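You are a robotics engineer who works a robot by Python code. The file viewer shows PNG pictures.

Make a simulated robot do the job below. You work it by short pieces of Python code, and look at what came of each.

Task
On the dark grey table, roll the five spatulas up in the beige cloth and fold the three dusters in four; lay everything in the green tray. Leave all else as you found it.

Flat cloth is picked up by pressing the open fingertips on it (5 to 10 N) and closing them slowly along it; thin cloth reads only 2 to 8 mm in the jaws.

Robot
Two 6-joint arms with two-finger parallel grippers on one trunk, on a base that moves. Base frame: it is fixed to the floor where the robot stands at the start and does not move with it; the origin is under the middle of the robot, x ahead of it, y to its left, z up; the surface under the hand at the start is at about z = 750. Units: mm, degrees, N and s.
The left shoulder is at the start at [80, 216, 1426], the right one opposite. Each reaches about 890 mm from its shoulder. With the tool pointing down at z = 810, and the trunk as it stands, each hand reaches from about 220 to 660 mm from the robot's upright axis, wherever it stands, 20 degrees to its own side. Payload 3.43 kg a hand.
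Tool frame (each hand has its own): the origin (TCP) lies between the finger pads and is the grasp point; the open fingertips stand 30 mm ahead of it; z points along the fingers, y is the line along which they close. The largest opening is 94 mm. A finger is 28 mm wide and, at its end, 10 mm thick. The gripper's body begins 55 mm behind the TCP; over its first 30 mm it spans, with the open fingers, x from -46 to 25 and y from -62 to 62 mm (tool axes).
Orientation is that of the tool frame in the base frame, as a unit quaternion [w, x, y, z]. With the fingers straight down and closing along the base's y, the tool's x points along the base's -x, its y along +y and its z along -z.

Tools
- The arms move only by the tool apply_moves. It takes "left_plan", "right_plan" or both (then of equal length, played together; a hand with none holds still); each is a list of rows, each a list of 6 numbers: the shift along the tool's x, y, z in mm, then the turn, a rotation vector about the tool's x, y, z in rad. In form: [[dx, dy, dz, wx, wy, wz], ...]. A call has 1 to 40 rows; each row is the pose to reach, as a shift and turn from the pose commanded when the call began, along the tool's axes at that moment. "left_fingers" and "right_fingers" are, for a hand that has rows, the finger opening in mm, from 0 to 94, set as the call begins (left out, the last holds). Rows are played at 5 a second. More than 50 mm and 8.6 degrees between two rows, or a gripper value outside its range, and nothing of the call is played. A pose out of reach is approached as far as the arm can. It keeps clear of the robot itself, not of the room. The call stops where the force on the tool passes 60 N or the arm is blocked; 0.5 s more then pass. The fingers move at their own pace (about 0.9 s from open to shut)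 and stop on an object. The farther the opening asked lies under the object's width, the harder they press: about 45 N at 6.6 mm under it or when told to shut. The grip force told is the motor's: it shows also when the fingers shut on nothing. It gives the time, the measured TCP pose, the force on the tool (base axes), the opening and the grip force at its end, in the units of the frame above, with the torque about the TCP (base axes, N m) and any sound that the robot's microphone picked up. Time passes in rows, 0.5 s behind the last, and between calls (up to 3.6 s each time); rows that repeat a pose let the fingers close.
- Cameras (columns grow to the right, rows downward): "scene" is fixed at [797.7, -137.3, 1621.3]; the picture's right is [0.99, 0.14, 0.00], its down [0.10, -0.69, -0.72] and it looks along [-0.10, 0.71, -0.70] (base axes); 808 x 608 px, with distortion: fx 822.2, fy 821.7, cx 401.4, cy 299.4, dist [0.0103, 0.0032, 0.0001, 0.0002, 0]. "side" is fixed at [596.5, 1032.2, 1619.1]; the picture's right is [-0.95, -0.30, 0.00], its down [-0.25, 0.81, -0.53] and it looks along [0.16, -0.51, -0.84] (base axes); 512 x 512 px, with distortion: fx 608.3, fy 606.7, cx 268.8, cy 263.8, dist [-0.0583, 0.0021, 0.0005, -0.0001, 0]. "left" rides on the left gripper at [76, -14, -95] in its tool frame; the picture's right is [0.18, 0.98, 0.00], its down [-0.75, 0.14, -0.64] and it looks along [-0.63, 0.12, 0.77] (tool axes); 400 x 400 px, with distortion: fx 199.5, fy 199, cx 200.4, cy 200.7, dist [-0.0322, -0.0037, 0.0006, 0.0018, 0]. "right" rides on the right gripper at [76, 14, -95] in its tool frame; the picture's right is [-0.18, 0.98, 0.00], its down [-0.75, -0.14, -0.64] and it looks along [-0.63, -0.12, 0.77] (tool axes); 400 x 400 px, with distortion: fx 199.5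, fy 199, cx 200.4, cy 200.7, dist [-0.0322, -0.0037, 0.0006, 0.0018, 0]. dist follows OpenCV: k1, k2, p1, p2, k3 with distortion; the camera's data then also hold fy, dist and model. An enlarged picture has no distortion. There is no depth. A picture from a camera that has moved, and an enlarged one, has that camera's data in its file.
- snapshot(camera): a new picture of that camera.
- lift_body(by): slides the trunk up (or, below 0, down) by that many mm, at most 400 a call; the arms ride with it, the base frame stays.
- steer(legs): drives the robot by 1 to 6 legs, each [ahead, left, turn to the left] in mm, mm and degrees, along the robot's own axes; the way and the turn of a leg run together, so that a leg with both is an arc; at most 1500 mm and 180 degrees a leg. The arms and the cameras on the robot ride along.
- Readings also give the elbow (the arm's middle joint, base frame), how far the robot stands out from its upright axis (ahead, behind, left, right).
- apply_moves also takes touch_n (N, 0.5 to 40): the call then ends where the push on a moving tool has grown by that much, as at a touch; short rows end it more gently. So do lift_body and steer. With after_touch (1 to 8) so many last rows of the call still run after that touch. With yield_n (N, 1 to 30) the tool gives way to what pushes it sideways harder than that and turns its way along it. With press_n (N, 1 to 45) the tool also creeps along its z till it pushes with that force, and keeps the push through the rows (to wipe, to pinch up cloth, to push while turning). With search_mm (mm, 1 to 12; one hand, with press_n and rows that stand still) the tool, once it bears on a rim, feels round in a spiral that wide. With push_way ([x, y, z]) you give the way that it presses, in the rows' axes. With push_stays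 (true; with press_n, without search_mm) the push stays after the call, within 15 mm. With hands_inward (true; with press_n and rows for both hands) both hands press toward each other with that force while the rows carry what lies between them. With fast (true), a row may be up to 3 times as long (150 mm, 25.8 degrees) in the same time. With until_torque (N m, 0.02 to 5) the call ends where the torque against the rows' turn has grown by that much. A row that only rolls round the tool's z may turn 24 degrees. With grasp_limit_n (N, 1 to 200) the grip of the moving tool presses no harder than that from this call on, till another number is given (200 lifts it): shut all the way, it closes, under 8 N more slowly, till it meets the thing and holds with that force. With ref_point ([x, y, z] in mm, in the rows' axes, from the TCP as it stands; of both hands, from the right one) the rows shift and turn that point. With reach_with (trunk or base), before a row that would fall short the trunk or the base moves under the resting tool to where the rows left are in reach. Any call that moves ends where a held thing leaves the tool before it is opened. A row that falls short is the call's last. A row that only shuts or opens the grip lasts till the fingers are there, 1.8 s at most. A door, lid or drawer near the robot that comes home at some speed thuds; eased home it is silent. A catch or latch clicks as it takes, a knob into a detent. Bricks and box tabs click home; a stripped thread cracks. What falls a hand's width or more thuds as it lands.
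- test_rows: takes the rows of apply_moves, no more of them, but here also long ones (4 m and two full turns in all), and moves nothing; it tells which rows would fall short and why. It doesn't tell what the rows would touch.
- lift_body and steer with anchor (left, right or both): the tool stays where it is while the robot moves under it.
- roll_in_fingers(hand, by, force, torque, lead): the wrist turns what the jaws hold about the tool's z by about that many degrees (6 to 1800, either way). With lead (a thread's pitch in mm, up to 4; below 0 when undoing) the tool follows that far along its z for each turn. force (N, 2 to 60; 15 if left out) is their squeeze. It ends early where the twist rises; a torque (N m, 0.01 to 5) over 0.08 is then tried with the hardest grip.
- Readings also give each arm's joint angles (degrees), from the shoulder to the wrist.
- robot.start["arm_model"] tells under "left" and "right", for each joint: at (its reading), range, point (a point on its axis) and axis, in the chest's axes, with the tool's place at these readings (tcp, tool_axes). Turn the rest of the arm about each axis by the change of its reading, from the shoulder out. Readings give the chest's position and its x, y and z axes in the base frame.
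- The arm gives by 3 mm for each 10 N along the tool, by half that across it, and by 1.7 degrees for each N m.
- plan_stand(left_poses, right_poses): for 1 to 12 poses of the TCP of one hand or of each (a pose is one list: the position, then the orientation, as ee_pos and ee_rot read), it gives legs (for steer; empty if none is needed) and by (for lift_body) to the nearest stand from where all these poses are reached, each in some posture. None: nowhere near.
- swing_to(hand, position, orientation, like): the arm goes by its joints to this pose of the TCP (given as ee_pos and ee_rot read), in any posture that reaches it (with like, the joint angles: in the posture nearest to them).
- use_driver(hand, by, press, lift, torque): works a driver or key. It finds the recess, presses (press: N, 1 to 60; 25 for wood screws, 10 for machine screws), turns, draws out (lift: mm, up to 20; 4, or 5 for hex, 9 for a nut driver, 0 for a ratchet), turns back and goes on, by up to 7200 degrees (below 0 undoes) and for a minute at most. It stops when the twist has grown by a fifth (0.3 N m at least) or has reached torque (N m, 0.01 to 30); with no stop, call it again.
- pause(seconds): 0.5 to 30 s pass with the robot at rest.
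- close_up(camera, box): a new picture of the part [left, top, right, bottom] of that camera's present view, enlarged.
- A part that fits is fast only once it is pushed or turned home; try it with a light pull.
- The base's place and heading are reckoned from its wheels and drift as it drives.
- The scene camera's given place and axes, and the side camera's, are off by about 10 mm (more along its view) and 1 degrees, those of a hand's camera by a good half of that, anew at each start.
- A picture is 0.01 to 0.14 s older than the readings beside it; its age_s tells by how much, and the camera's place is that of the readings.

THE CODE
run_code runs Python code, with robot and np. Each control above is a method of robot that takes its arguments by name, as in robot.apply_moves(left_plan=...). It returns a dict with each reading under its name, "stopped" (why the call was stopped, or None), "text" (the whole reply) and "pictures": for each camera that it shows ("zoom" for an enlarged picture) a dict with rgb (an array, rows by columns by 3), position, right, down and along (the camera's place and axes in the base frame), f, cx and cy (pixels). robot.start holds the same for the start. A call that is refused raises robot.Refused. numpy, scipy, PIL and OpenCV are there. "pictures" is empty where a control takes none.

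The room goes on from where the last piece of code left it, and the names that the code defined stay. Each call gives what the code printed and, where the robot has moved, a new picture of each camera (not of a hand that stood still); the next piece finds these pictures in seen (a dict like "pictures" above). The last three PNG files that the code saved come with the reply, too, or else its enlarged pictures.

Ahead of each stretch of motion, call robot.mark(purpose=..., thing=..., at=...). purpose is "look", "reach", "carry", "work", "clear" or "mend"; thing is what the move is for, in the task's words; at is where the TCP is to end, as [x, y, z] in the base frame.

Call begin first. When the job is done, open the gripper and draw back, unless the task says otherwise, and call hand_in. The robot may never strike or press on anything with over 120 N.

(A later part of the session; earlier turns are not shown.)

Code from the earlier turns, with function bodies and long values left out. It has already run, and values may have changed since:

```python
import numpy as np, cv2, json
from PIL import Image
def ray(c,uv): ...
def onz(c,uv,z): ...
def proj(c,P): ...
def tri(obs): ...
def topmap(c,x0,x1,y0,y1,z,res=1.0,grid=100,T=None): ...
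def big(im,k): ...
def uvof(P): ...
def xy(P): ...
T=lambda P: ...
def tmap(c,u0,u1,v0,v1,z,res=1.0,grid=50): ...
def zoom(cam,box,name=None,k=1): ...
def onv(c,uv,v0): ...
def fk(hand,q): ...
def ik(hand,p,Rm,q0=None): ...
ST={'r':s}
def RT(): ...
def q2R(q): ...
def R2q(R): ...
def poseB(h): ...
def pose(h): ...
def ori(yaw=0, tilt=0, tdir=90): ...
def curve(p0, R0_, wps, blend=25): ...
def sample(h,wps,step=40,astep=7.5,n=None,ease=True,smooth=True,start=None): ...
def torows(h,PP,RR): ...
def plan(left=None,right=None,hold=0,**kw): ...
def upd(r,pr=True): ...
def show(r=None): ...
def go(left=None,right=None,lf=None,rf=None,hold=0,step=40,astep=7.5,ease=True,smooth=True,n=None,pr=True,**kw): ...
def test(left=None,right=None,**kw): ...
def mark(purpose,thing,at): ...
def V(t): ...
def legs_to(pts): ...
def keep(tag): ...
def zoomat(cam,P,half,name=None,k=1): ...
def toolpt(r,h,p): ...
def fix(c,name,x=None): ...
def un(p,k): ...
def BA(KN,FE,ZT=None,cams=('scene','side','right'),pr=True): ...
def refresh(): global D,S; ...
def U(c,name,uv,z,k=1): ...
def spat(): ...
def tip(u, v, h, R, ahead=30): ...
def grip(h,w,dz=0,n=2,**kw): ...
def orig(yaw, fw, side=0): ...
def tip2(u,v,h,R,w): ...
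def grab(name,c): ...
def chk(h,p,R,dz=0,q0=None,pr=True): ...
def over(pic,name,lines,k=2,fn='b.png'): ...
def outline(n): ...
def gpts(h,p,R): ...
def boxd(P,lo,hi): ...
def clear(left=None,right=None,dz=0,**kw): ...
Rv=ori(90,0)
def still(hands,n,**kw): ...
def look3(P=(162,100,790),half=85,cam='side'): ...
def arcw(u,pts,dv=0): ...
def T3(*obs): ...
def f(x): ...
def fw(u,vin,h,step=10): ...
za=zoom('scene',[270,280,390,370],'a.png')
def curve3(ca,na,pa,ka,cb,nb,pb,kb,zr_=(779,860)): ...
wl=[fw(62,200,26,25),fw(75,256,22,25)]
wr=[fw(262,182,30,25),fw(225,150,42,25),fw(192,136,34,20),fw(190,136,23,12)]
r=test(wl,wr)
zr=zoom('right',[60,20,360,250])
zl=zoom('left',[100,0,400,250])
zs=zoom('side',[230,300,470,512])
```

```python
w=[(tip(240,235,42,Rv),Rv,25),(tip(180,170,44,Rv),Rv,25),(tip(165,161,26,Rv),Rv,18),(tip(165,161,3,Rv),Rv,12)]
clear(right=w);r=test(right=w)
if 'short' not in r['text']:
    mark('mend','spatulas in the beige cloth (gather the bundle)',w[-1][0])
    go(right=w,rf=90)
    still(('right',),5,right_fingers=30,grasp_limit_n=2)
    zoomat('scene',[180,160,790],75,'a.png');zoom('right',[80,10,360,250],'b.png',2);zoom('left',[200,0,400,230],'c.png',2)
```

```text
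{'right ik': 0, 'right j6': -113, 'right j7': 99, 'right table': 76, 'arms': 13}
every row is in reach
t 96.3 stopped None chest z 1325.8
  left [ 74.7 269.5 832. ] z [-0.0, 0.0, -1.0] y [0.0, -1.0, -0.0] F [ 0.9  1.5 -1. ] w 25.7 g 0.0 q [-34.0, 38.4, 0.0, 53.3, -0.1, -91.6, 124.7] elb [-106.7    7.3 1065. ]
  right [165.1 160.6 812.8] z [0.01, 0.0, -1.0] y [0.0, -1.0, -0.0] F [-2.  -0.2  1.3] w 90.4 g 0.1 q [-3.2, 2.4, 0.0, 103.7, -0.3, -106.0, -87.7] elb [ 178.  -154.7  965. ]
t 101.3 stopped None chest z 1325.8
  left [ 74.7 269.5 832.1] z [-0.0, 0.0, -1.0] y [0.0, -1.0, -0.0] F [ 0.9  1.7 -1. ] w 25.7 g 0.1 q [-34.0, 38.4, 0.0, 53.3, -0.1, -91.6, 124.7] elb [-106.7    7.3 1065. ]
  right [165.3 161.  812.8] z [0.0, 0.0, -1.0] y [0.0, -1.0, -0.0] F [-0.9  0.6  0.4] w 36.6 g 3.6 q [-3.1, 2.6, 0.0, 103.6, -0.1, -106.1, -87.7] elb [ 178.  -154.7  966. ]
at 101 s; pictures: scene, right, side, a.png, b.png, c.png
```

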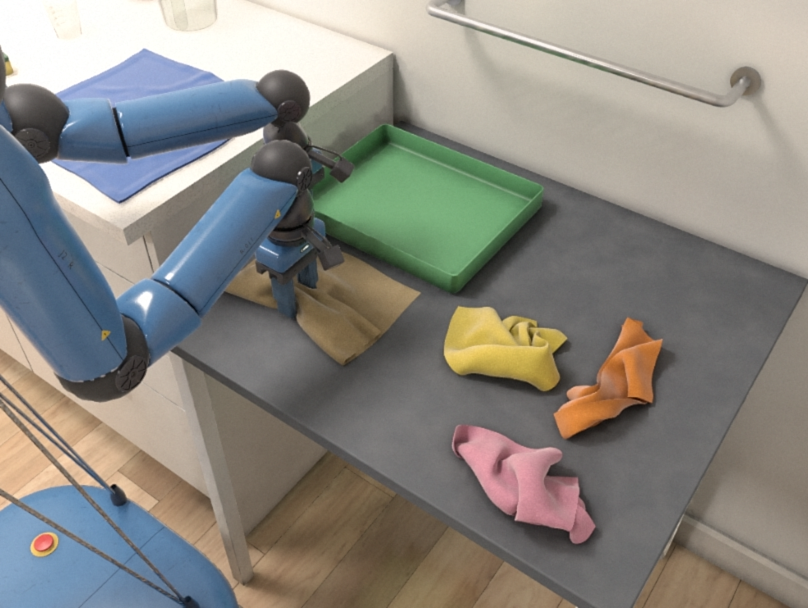

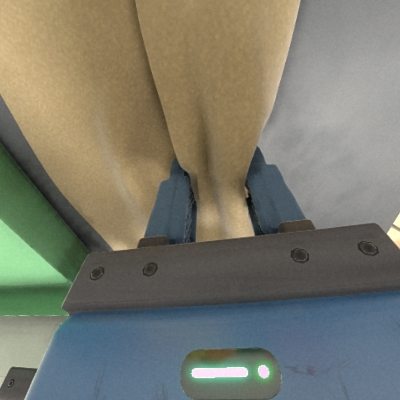

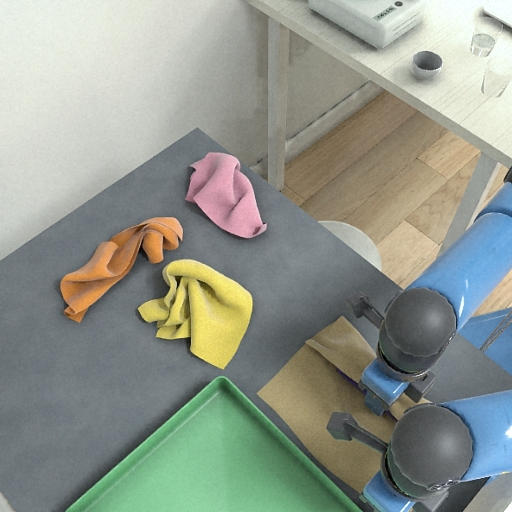

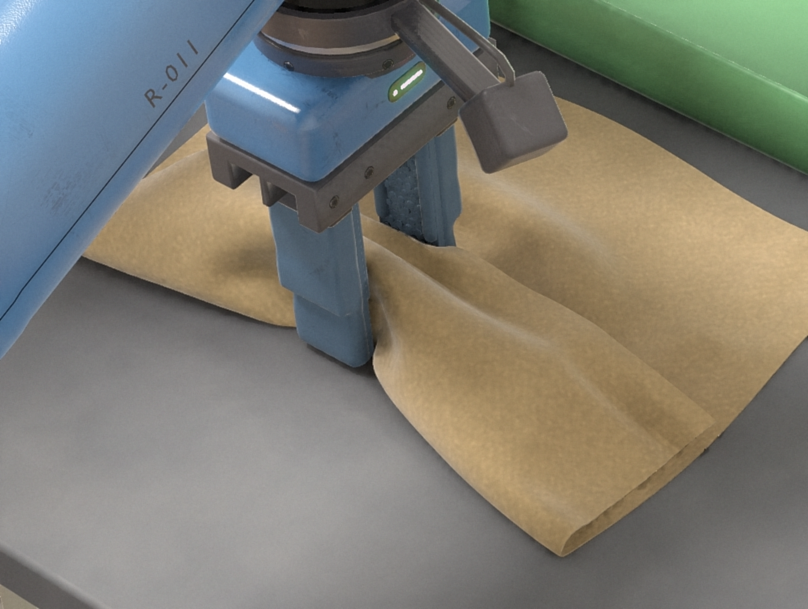

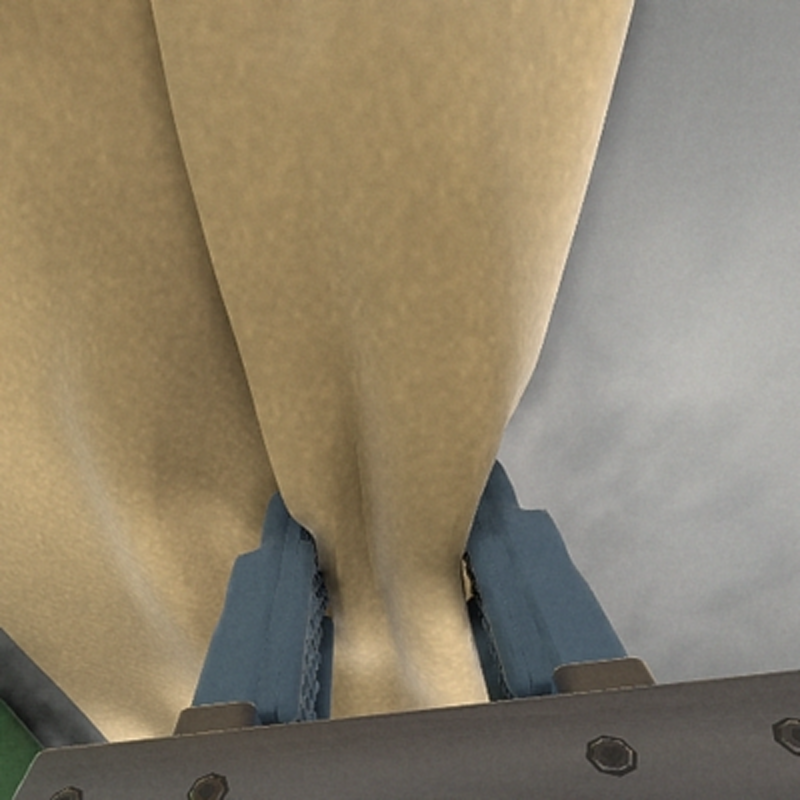

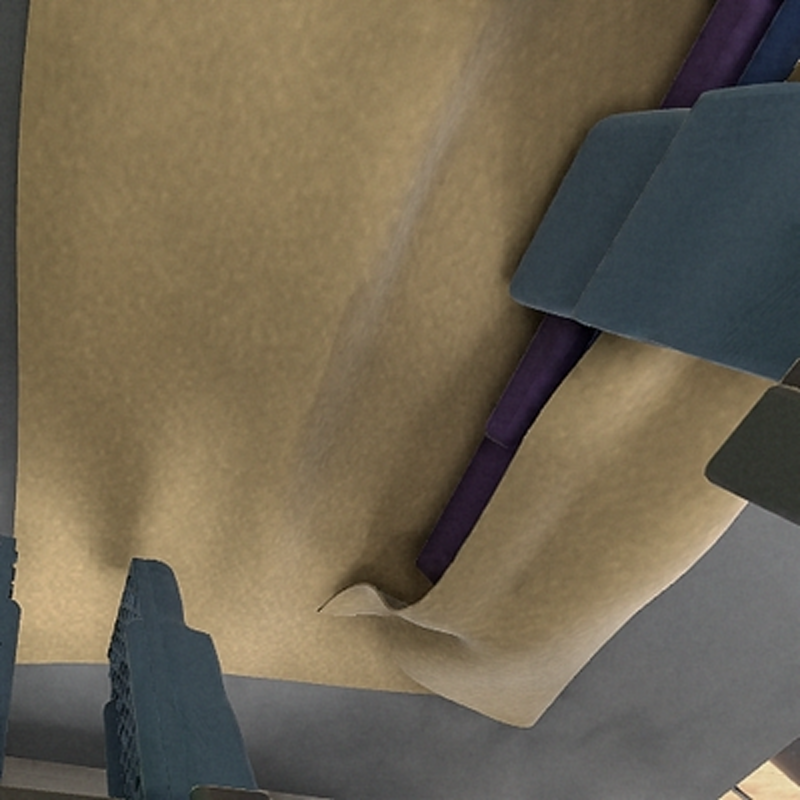

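```python
zl=zoom('left',[100,0,400,250]);zs=zoom('side',[230,300,470,512])
Image.fromarray(tmap(fix(zl,'left'),0,200,80,320,781,0.3,20)).save('b.png')
Image.fromarray(tmap(fix(zs,'side'),0,340,80,320,781,0.35,20)).save('c.png')
```

```text
at 101 s; pictures: b.png, c.png
```

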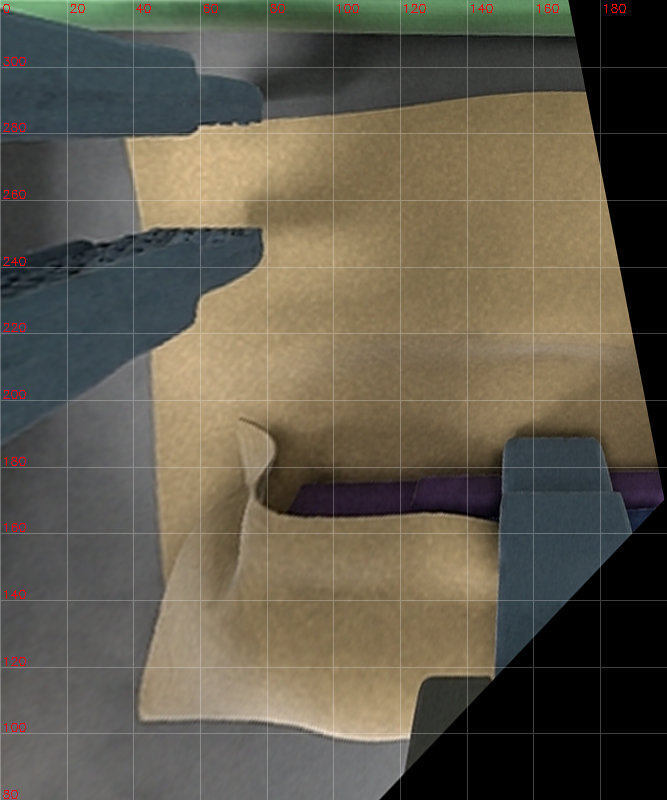

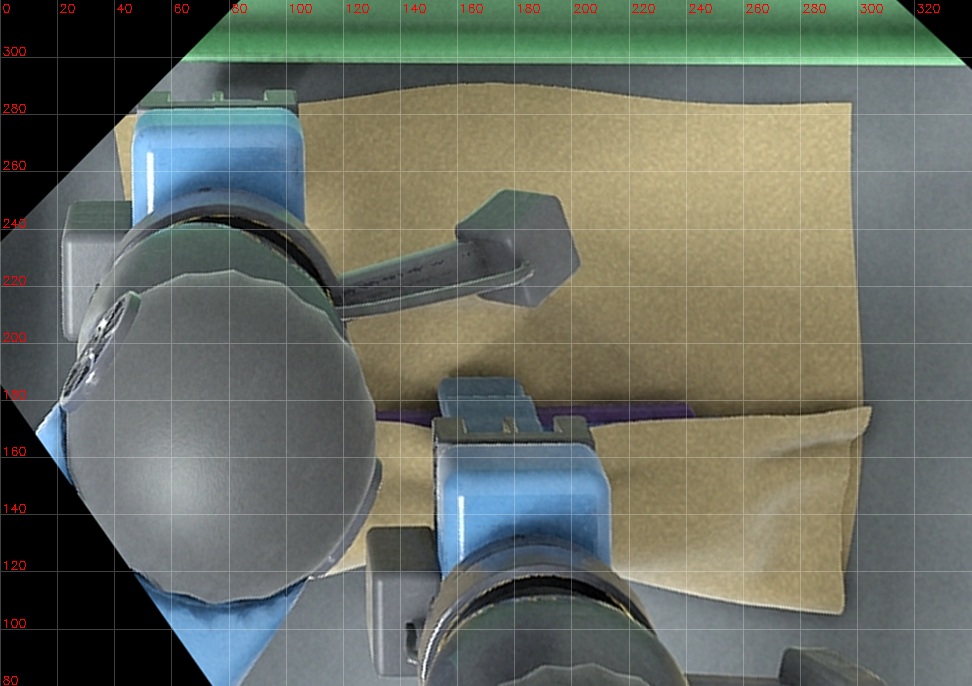

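```python
p,R=pose('right')
mark('work','beige cloth (snug the bundle, pinch the back hem)',p+[0,-19,0])
go(left=[(tip(79,263.5,6,Rv),Rv,10)],right=[(p+[0,-19,0.3],Rv,10)])
zl=zoom('left',[100,0,400,250]);zs=zoom('side',[230,300,470,512])
Image.fromarray(tmap(fix(zl,'left'),0,200,80,320,781,0.3,20)).save('b.png')
Image.fromarray(tmap(fix(zs,'side'),0,340,80,320,781,0.35,20)).save('c.png');zoomat('scene',[180,160,790],75,'a.png');
```

```text
t 102.3 stopped None chest z 1325.7
  left [ 79.5 264.  815.8] z [-0.0, 0.0, -1.0] y [0.0, -1.0, -0.0] F [ 0.6  2.  -0.2] w 25.7 g 0.1 q [-34.7, 38.4, 0.0, 50.4, -0.1, -88.7, 125.4] elb [-104.3    5.1 1065. ]
  right [165.  141.8 813.3] z [0.0, 0.0, -1.0] y [0.0, -1.0, -0.0] F [-2.3  1.4  1.6] w 36.6 g 4.3 q [-3.3, -0.5, 0.0, 107.1, -0.1, -106.5, -87.6] elb [ 178.5 -173.9  963. ]
at 102 s; pictures: scene, right, left, side, b.png, c.png, a.png
```

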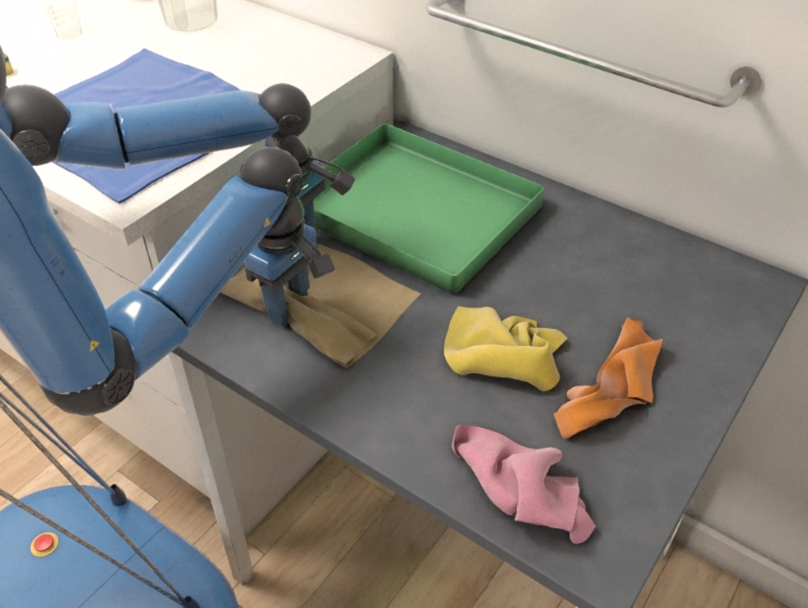

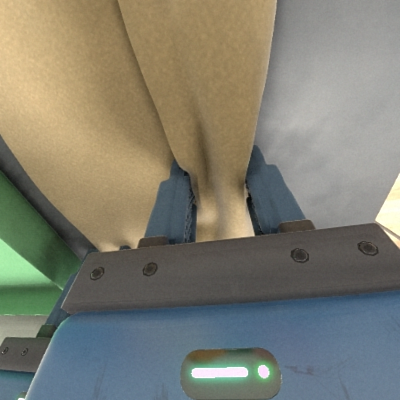

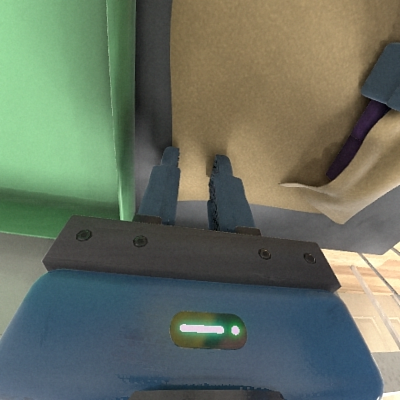

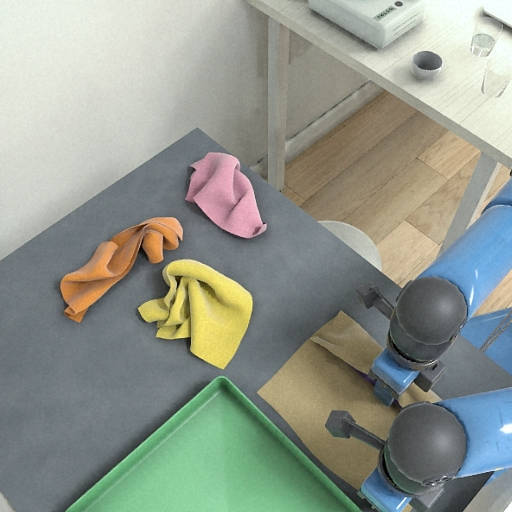

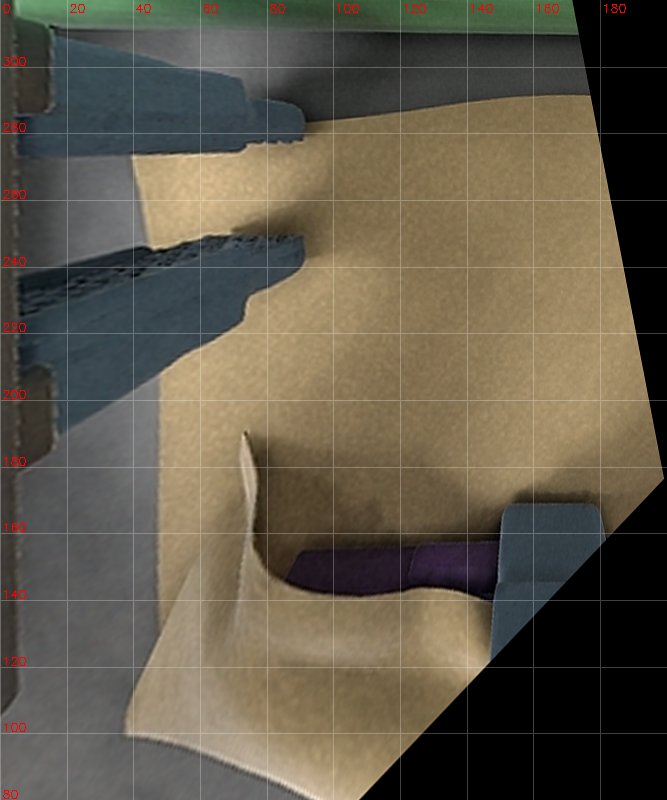

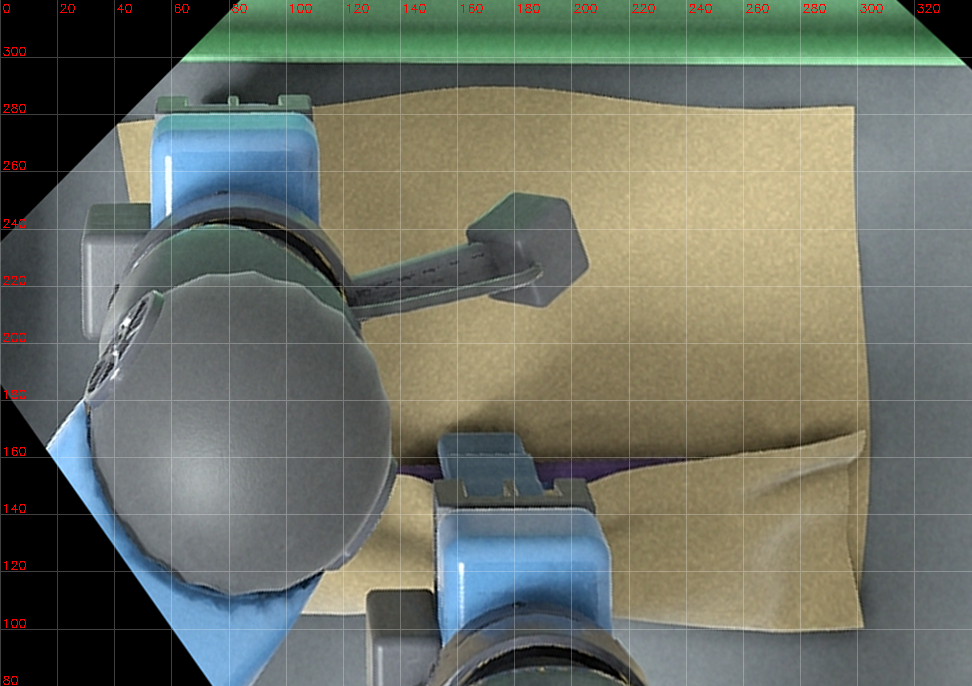

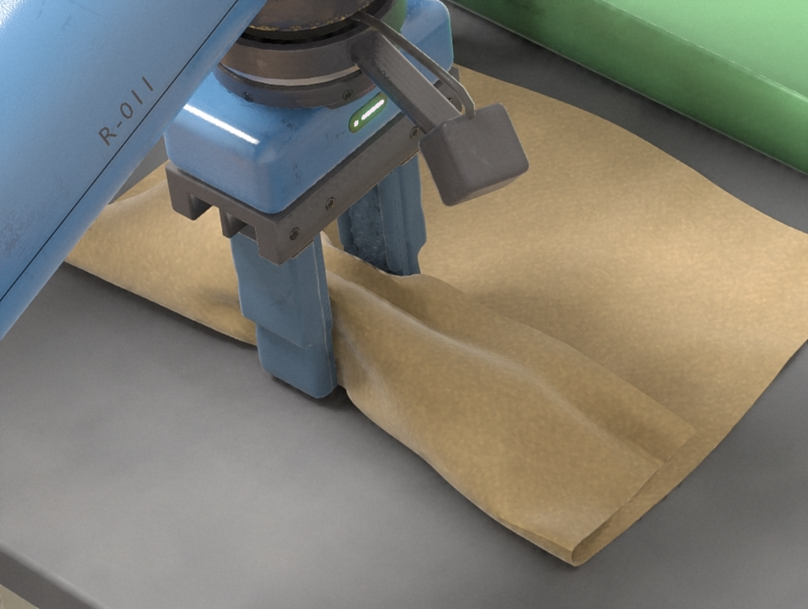

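```python
def pinch(hands,shift=(0,0,0),n=5,press=7,limit=20):
    a={}
    for h in hands:
        p,R=pose(h);sh=np.array(shift[h] if isinstance(shift,dict) else shift,float)
        a[h+'_plan']=[[*map(float,R.T@sh*min(1,(i+1)/(n-1))),0.,0.,0.] for i in range(n)];a[h+'_fingers']=0
    return upd(robot.apply_moves(**a,press_n=press,grasp_limit_n=limit))
go(left=[(tip(79,263.5,2,Rv),Rv)],n=1,hold=2,press_n=7)
pinch(['left'],(0,-8,0))
p,R=pose('right')
wr=[(tip(215,190,50,Rv),Rv,35),(tip(250,263,22,Rv),Rv,35),(tip(250,263.5,2,Rv),Rv,14)]
if 1<ST['r']['left_grip_width']<6:
    mark('reach','beige cloth (back hem)',wr[-1][0])
    rows=[[0.]*6]+plan(right=[(p+[0,0,42],ori(90,4,90),22)],ease=False)['right_plan']
    upd(robot.apply_moves(right_plan=rows,right_fingers=58),False)
    go(right=wr,rf=26,pr=False)
    mark('work','beige cloth (pinch the back hem)',wr[-1][0])
    upd(robot.apply_moves(right_plan=[[0.]*6]*2,press_n=7))
    pinch(['right'],(0,-8,0))
    look3((162,180,790),120)
```

```text
t 103.2 stopped None chest z 1325.9
  left [ 79.2 263.4 811.3] z [0.01, -0.0, -1.0] y [-0.01, -1.0, 0.0] F [-0.2 -0.2  9.3] w 25.7 g 0.0 q [-34.5, 38.5, 0.0, 49.2, 0.3, -87.6, 124.8] elb [-104.8    6.  1066. ]
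  right [164.9 141.  813.1] z [0.0, 0.0, -1.0] y [0.0, -1.0, -0.0] F [-1.8  1.2  1.4] w 36.6 g 4.1 q [-3.2, -0.5, 0.0, 107.0, -0.1, -106.4, -87.6] elb [ 178.5 -173.9  963. ]
t 104.8 stopped None chest z 1325.9
  left [ 79.4 255.8 811.3] z [0.0, 0.0, -1.0] y [-0.01, -1.0, -0.0] F [-0.4  3.2  7.1] w 1.7 g 44.6 q [-35.1, 36.9, 0.0, 52.3, 0.1, -88.9, 125.5] elb [-106.3   -1.7 1058. ]
  right [164.8 141.4 813.1] z [0.0, 0.0, -1.0] y [0.0, -1.0, -0.0] F [-1.6  1.5  0.7] w 36.6 g 3.4 q [-3.2, -0.5, 0.0, 107.0, -0.1, -106.4, -87.6] elb [ 178.5 -173.9  963. ]
t 109.2 stopped None chest z 1325.9
  left [ 79.3 255.4 811.3] z [0.0, 0.0, -1.0] y [-0.01, -1.0, -0.0] F [0.4 4.  6.8] w 2.0 g 19.5 q [-35.1, 36.9, 0.0, 52.0, 0.1, -88.7, 125.5] elb [-106.3   -1.7 1059. ]
  right [251.4 264.  811.2] z [-0.0, 0.01, -1.0] y [-0.01, -1.0, -0.01] F [-1.3 -0.9  9.4] w 23.8 g 0.6 q [8.0, 19.8, 0.0, 80.1, 0.2, -99.6, -98.4] elb [204.4 -51.9 998. ]
t 110.5 stopped None chest z 1325.8
  left [ 79.4 255.4 811.3] z [0.0, 0.0, -1.0] y [-0.01, -1.0, -0.0] F [0.2 3.8 6.9] w 2.0 g 19.3 q [-35.1, 36.9, 0.0, 52.1, 0.1, -88.8, 125.5] elb [-106.3   -1.7 1058. ]
  right [251.  256.  811.3] z [0.0, 0.01, -1.0] y [-0.01, -1.0, -0.01] F [-1.3  3.7  6.6] w 2.0 g 15.0 q [8.0, 18.3, 0.0, 82.3, 0.0, -100.3, -98.5] elb [202.9 -59.6 994. ]
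at 111 s; pictures: scene, right, left, side, a.png, b.png, c.png
```

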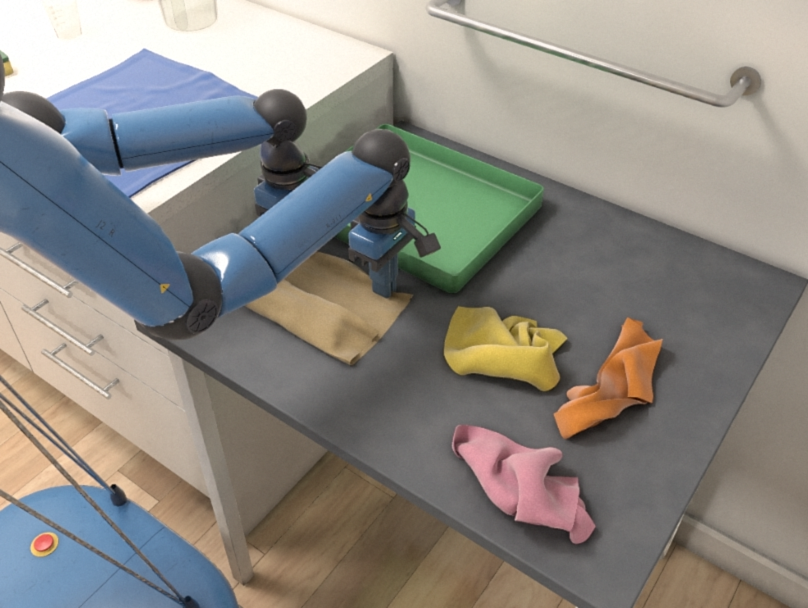

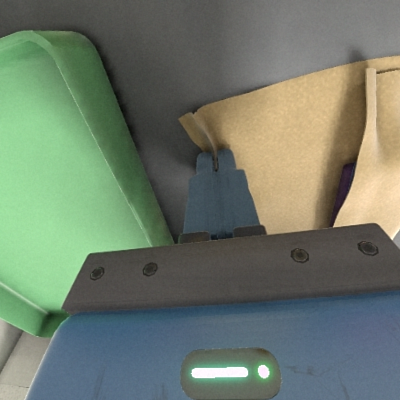

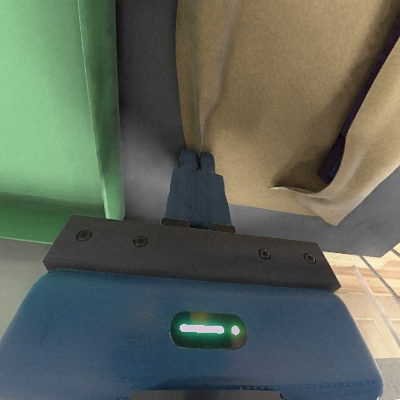

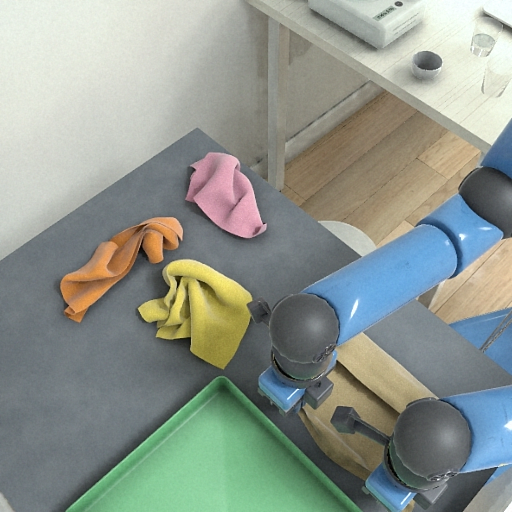

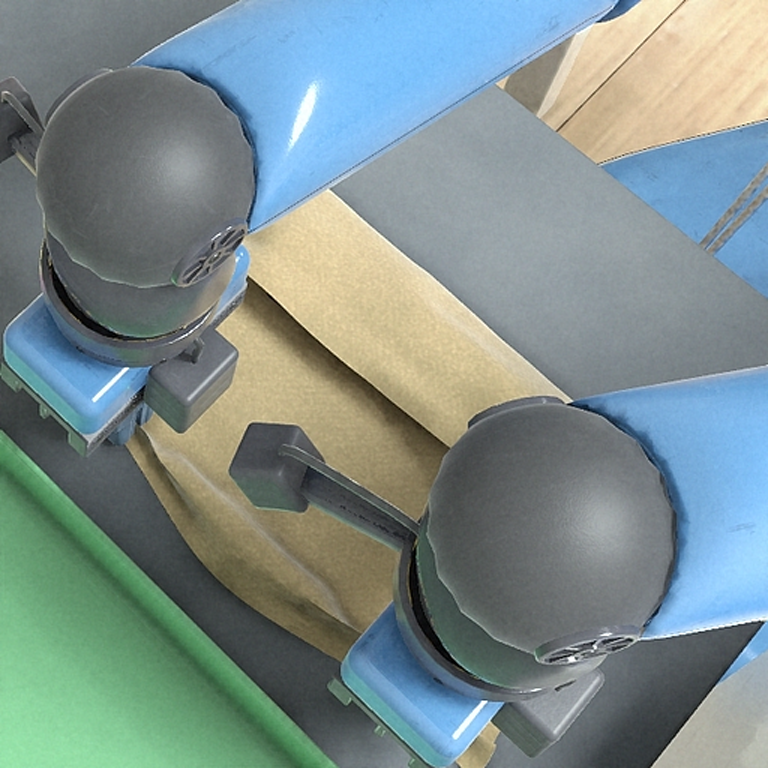

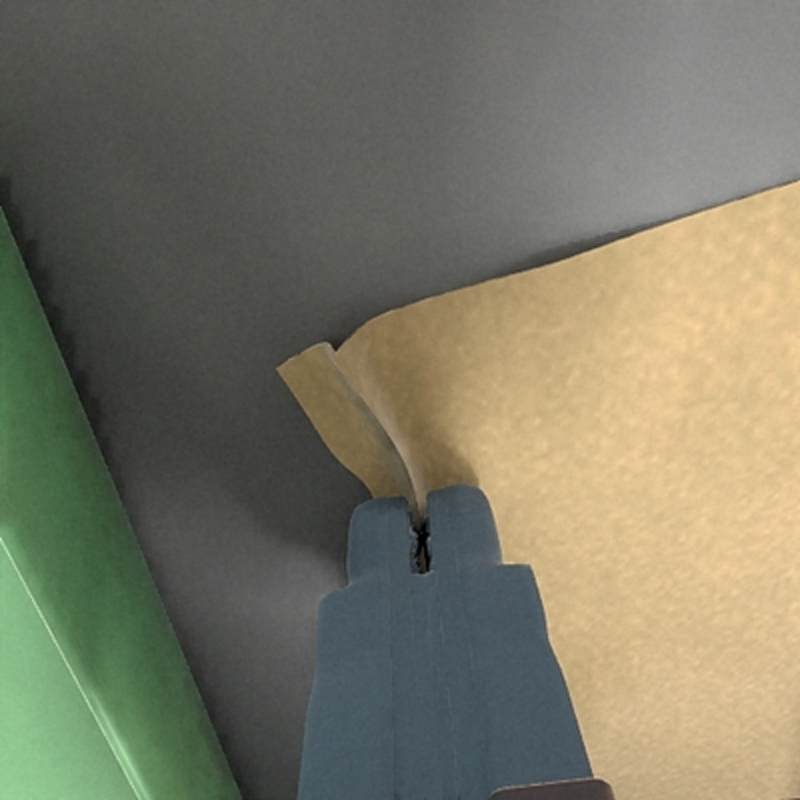

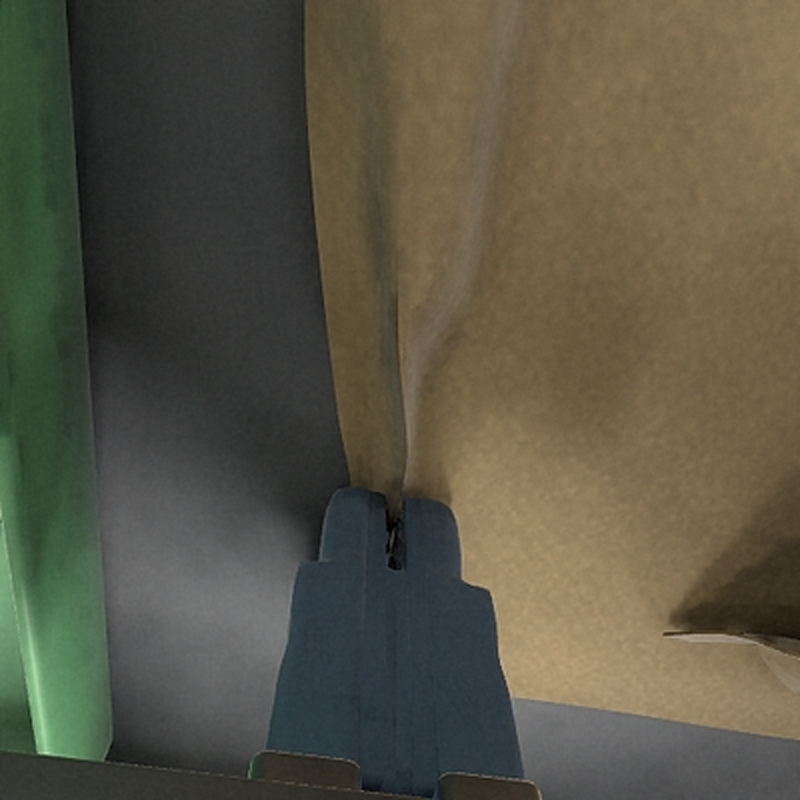

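```python
def arcw2(u,pts,dv=0,step=20):
    w=[]
    for v,h,t in pts:
        R=ori(90,t,90);w.append((tip2(u,v+dv,h,R,2),R,step))
    return w
pts=[(250,22,2),(228,53,7),(190,72,13),(152,64,18),(124,42,22),(110,16,24)]
wl=arcw2(79.5,pts);wr=arcw2(251,pts)
clear(wl,wr);r=test(wl,wr)
if 'short' not in r['text']:
    mark('work','beige cloth (roll it round the spatulas)',wr[-1][0])
    go(wl,wr)
    look3((162,130,790),110);zoomat('scene',[200,130,790],75,'a.png')
```

```text
{'left ik': 0, 'left j6': -102, 'left j7': 144, 'left counter': 45, 'left table': 65, 'right ik': 0, 'right j6': -106, 'right j7': 107, 'right table': 65, 'arms': 20}
every row is in reach
t 113.5 stopped None chest z 1325.8
  left [ 78.9  96.6 823.8] z [0.0, 0.4, -0.92] y [0.0, -0.92, -0.4] F [0.1 3.5 0.1] w 2.0 g 18.8 q [-56.0, 6.4, 0.0, 97.8, -19.6, -90.4, 144.3] elb [-186.6 -159.7  970. ]
  right [250.9  97.3 824.1] z [-0.0, 0.4, -0.91] y [-0.0, -0.91, -0.4] F [-0.4  1.6  1. ] w 2.0 g 18.4 q [17.0, -19.2, 0.0, 123.1, 7.3, -81.3, -107.4] elb [ 154.8 -287.8  971.1]
at 113 s; pictures: scene, right, left, side, b.png, c.png, a.png
```

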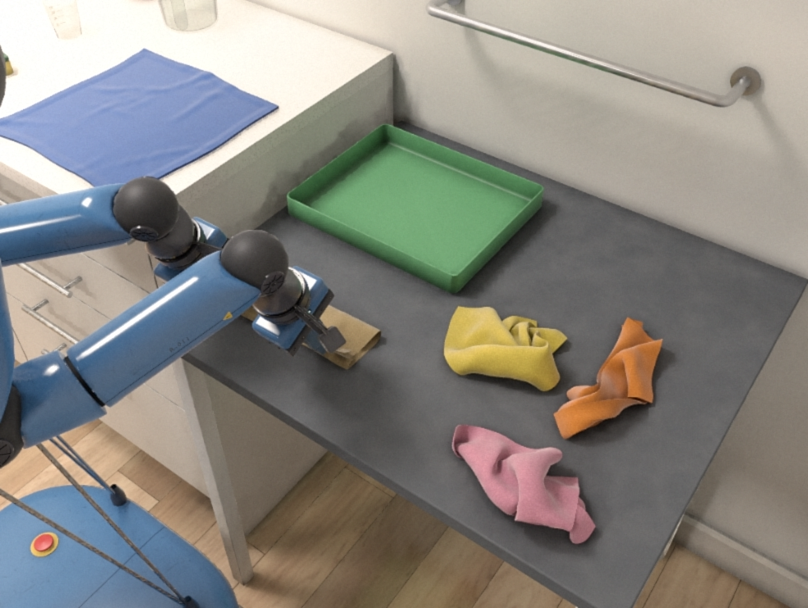

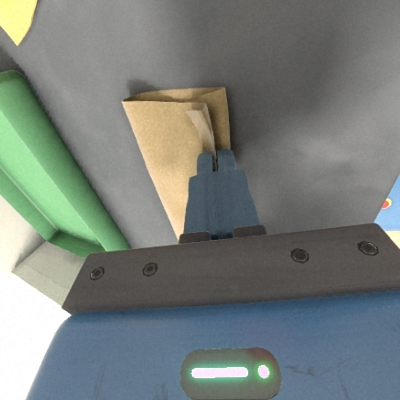

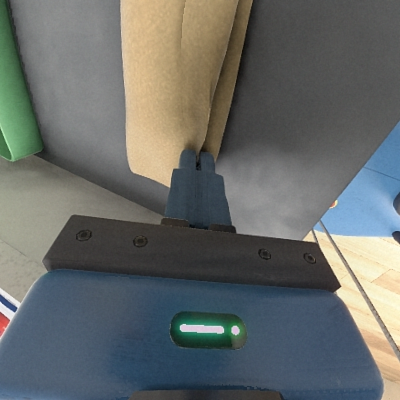

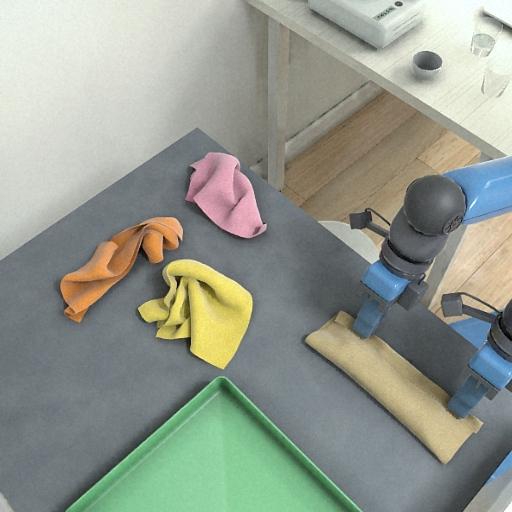

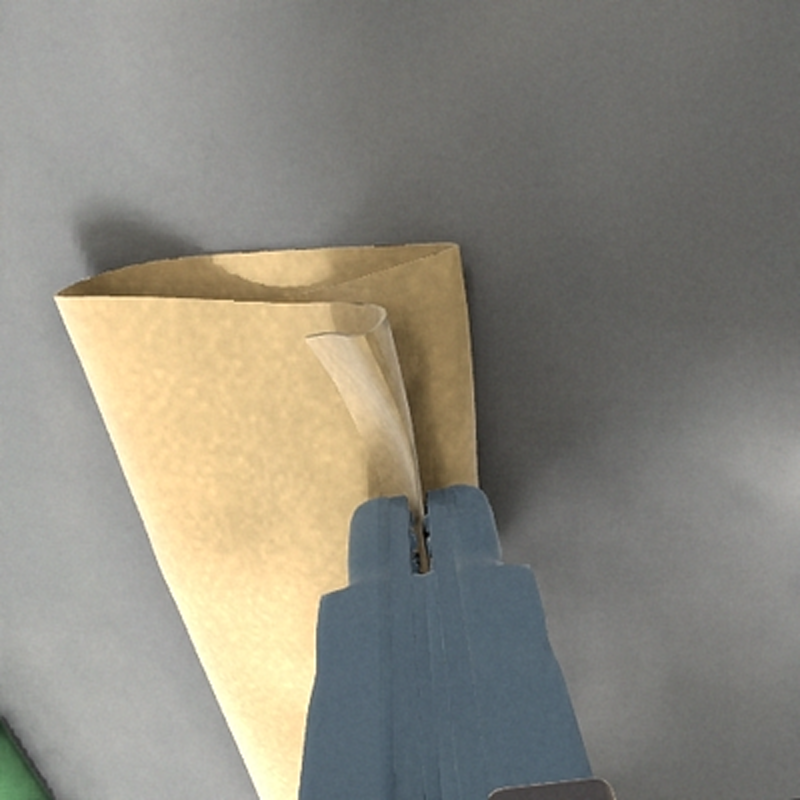

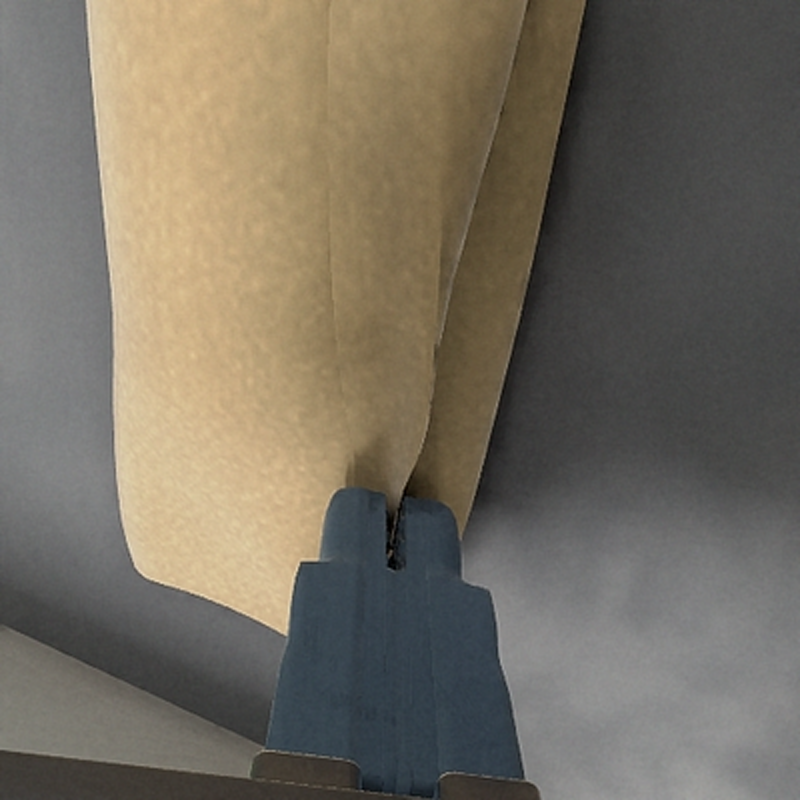

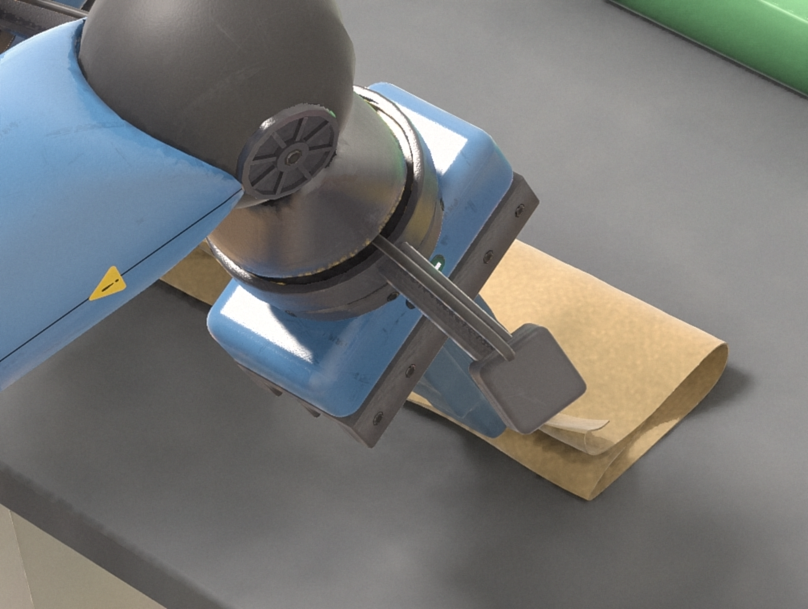

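```python
pts=[(102,30,25),(88,38,26),(76,33,28)]
wl=arcw2(79.5,pts,step=10);wr=arcw2(251,pts,step=10)
clear(wl,wr);r=test(wl,wr)
if 'short' not in r['text']:
    go(wl,wr)
    look3((162,130,790),110);zs=zoomat('side',[162,120,790],110)
    Image.fromarray(tmap(fix(zs,'side'),0,340,20,220,790,0.35,20)).save('a.png')
```

```text
{'left ik': 0, 'left j6': -95, 'left j7': 149, 'left counter': 44, 'left table': 67, 'right ik': 0, 'right j6': -82, 'right j7': 112, 'right table': 67, 'arms': 20}
left hand would fall short: row 3, 4, 5, 6 (row 3: the arm would meet the robot's body; short by 12.0 mm and 1.0 degrees; no clear posture reaches the last pose from here; it does with the base -100.0 mm ahead and 0.0 to the left; it does with the tool turned by [-6.0, -12.0, -7.0] degrees about the base axes; with reach_with the robot looks for a place from which the rows are in reach)
right hand would fall short: row 6 (row 6: the arm would meet the robot's body; short by 7.0 mm and 1.0 degrees; the last pose is in reach with the trunk moved by -100.0 mm; with reach_with the robot looks for a place from which the rows are in reach)
at 113 s; pictures: scene, side
```

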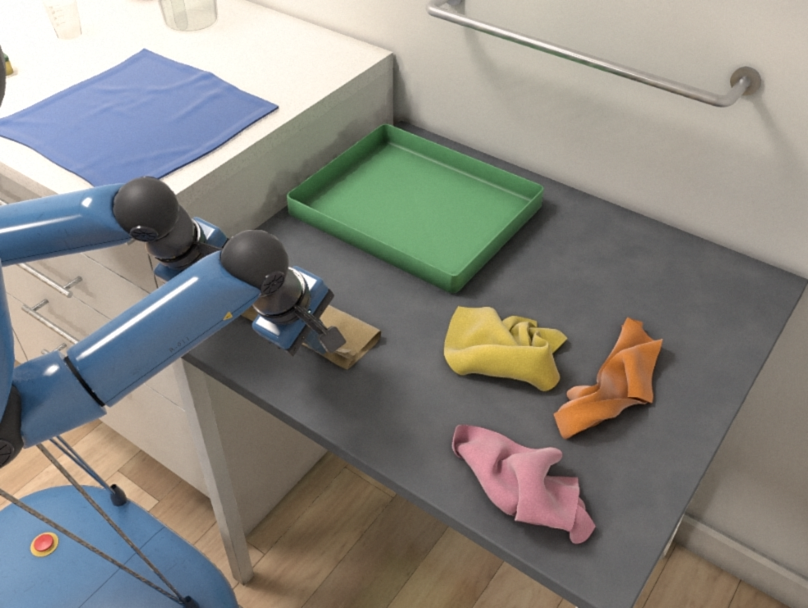

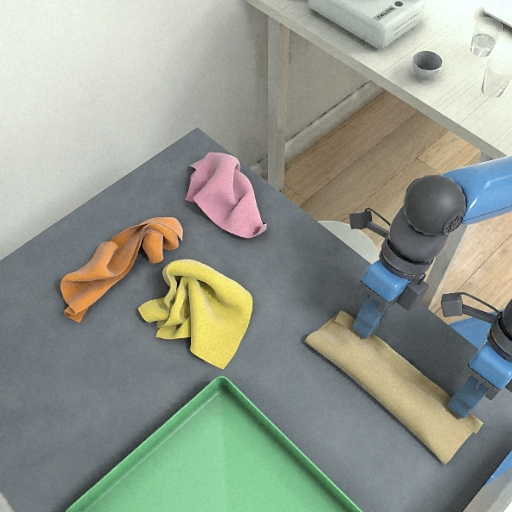

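```python
pts=[(102,30,20),(88,38,16),(76,33,12)]
wl=arcw2(79.5,pts,step=10);wr=arcw2(251,pts,step=10)
clear(wl,wr);r=test(wl,wr)
if 'short' not in r['text']:
    go(wl,wr)
    look3((162,130,790),110);zs=zoomat('side',[162,120,790],110)
    Image.fromarray(tmap(fix(zs,'side'),0,340,20,220,790,0.35,20)).save('a.png')
```

```text
{'left ik': 0, 'left j6': -102, 'left j7': 144, 'left counter': 44, 'left table': 68, 'right ik': 0, 'right j6': -99, 'right j7': 107, 'right table': 68, 'arms': 20}
every row is in reach
t 115.1 stopped None chest z 1325.8
  left [ 80.   70.1 844.7] z [-0.0, 0.21, -0.98] y [-0.0, -0.98, -0.21] F [0.3 3.6 0.1] w 2.0 g 18.5 q [-54.6, 8.7, 0.0, 101.0, -10.2, -102.6, 142.4] elb [-175.8 -150.2  973. ]
  right [251.8  69.8 844.9] z [0.0, 0.21, -0.98] y [-0.0, -0.98, -0.21] F [-1.4  2.2 -0.4] w 2.0 g 19.4 q [16.3, -16.2, 0.0, 127.0, 3.5, -99.0, -105.9] elb [ 161.2 -270.5  968. ]
at 115 s; pictures: scene, right, left, side, b.png, c.png, a.png
```

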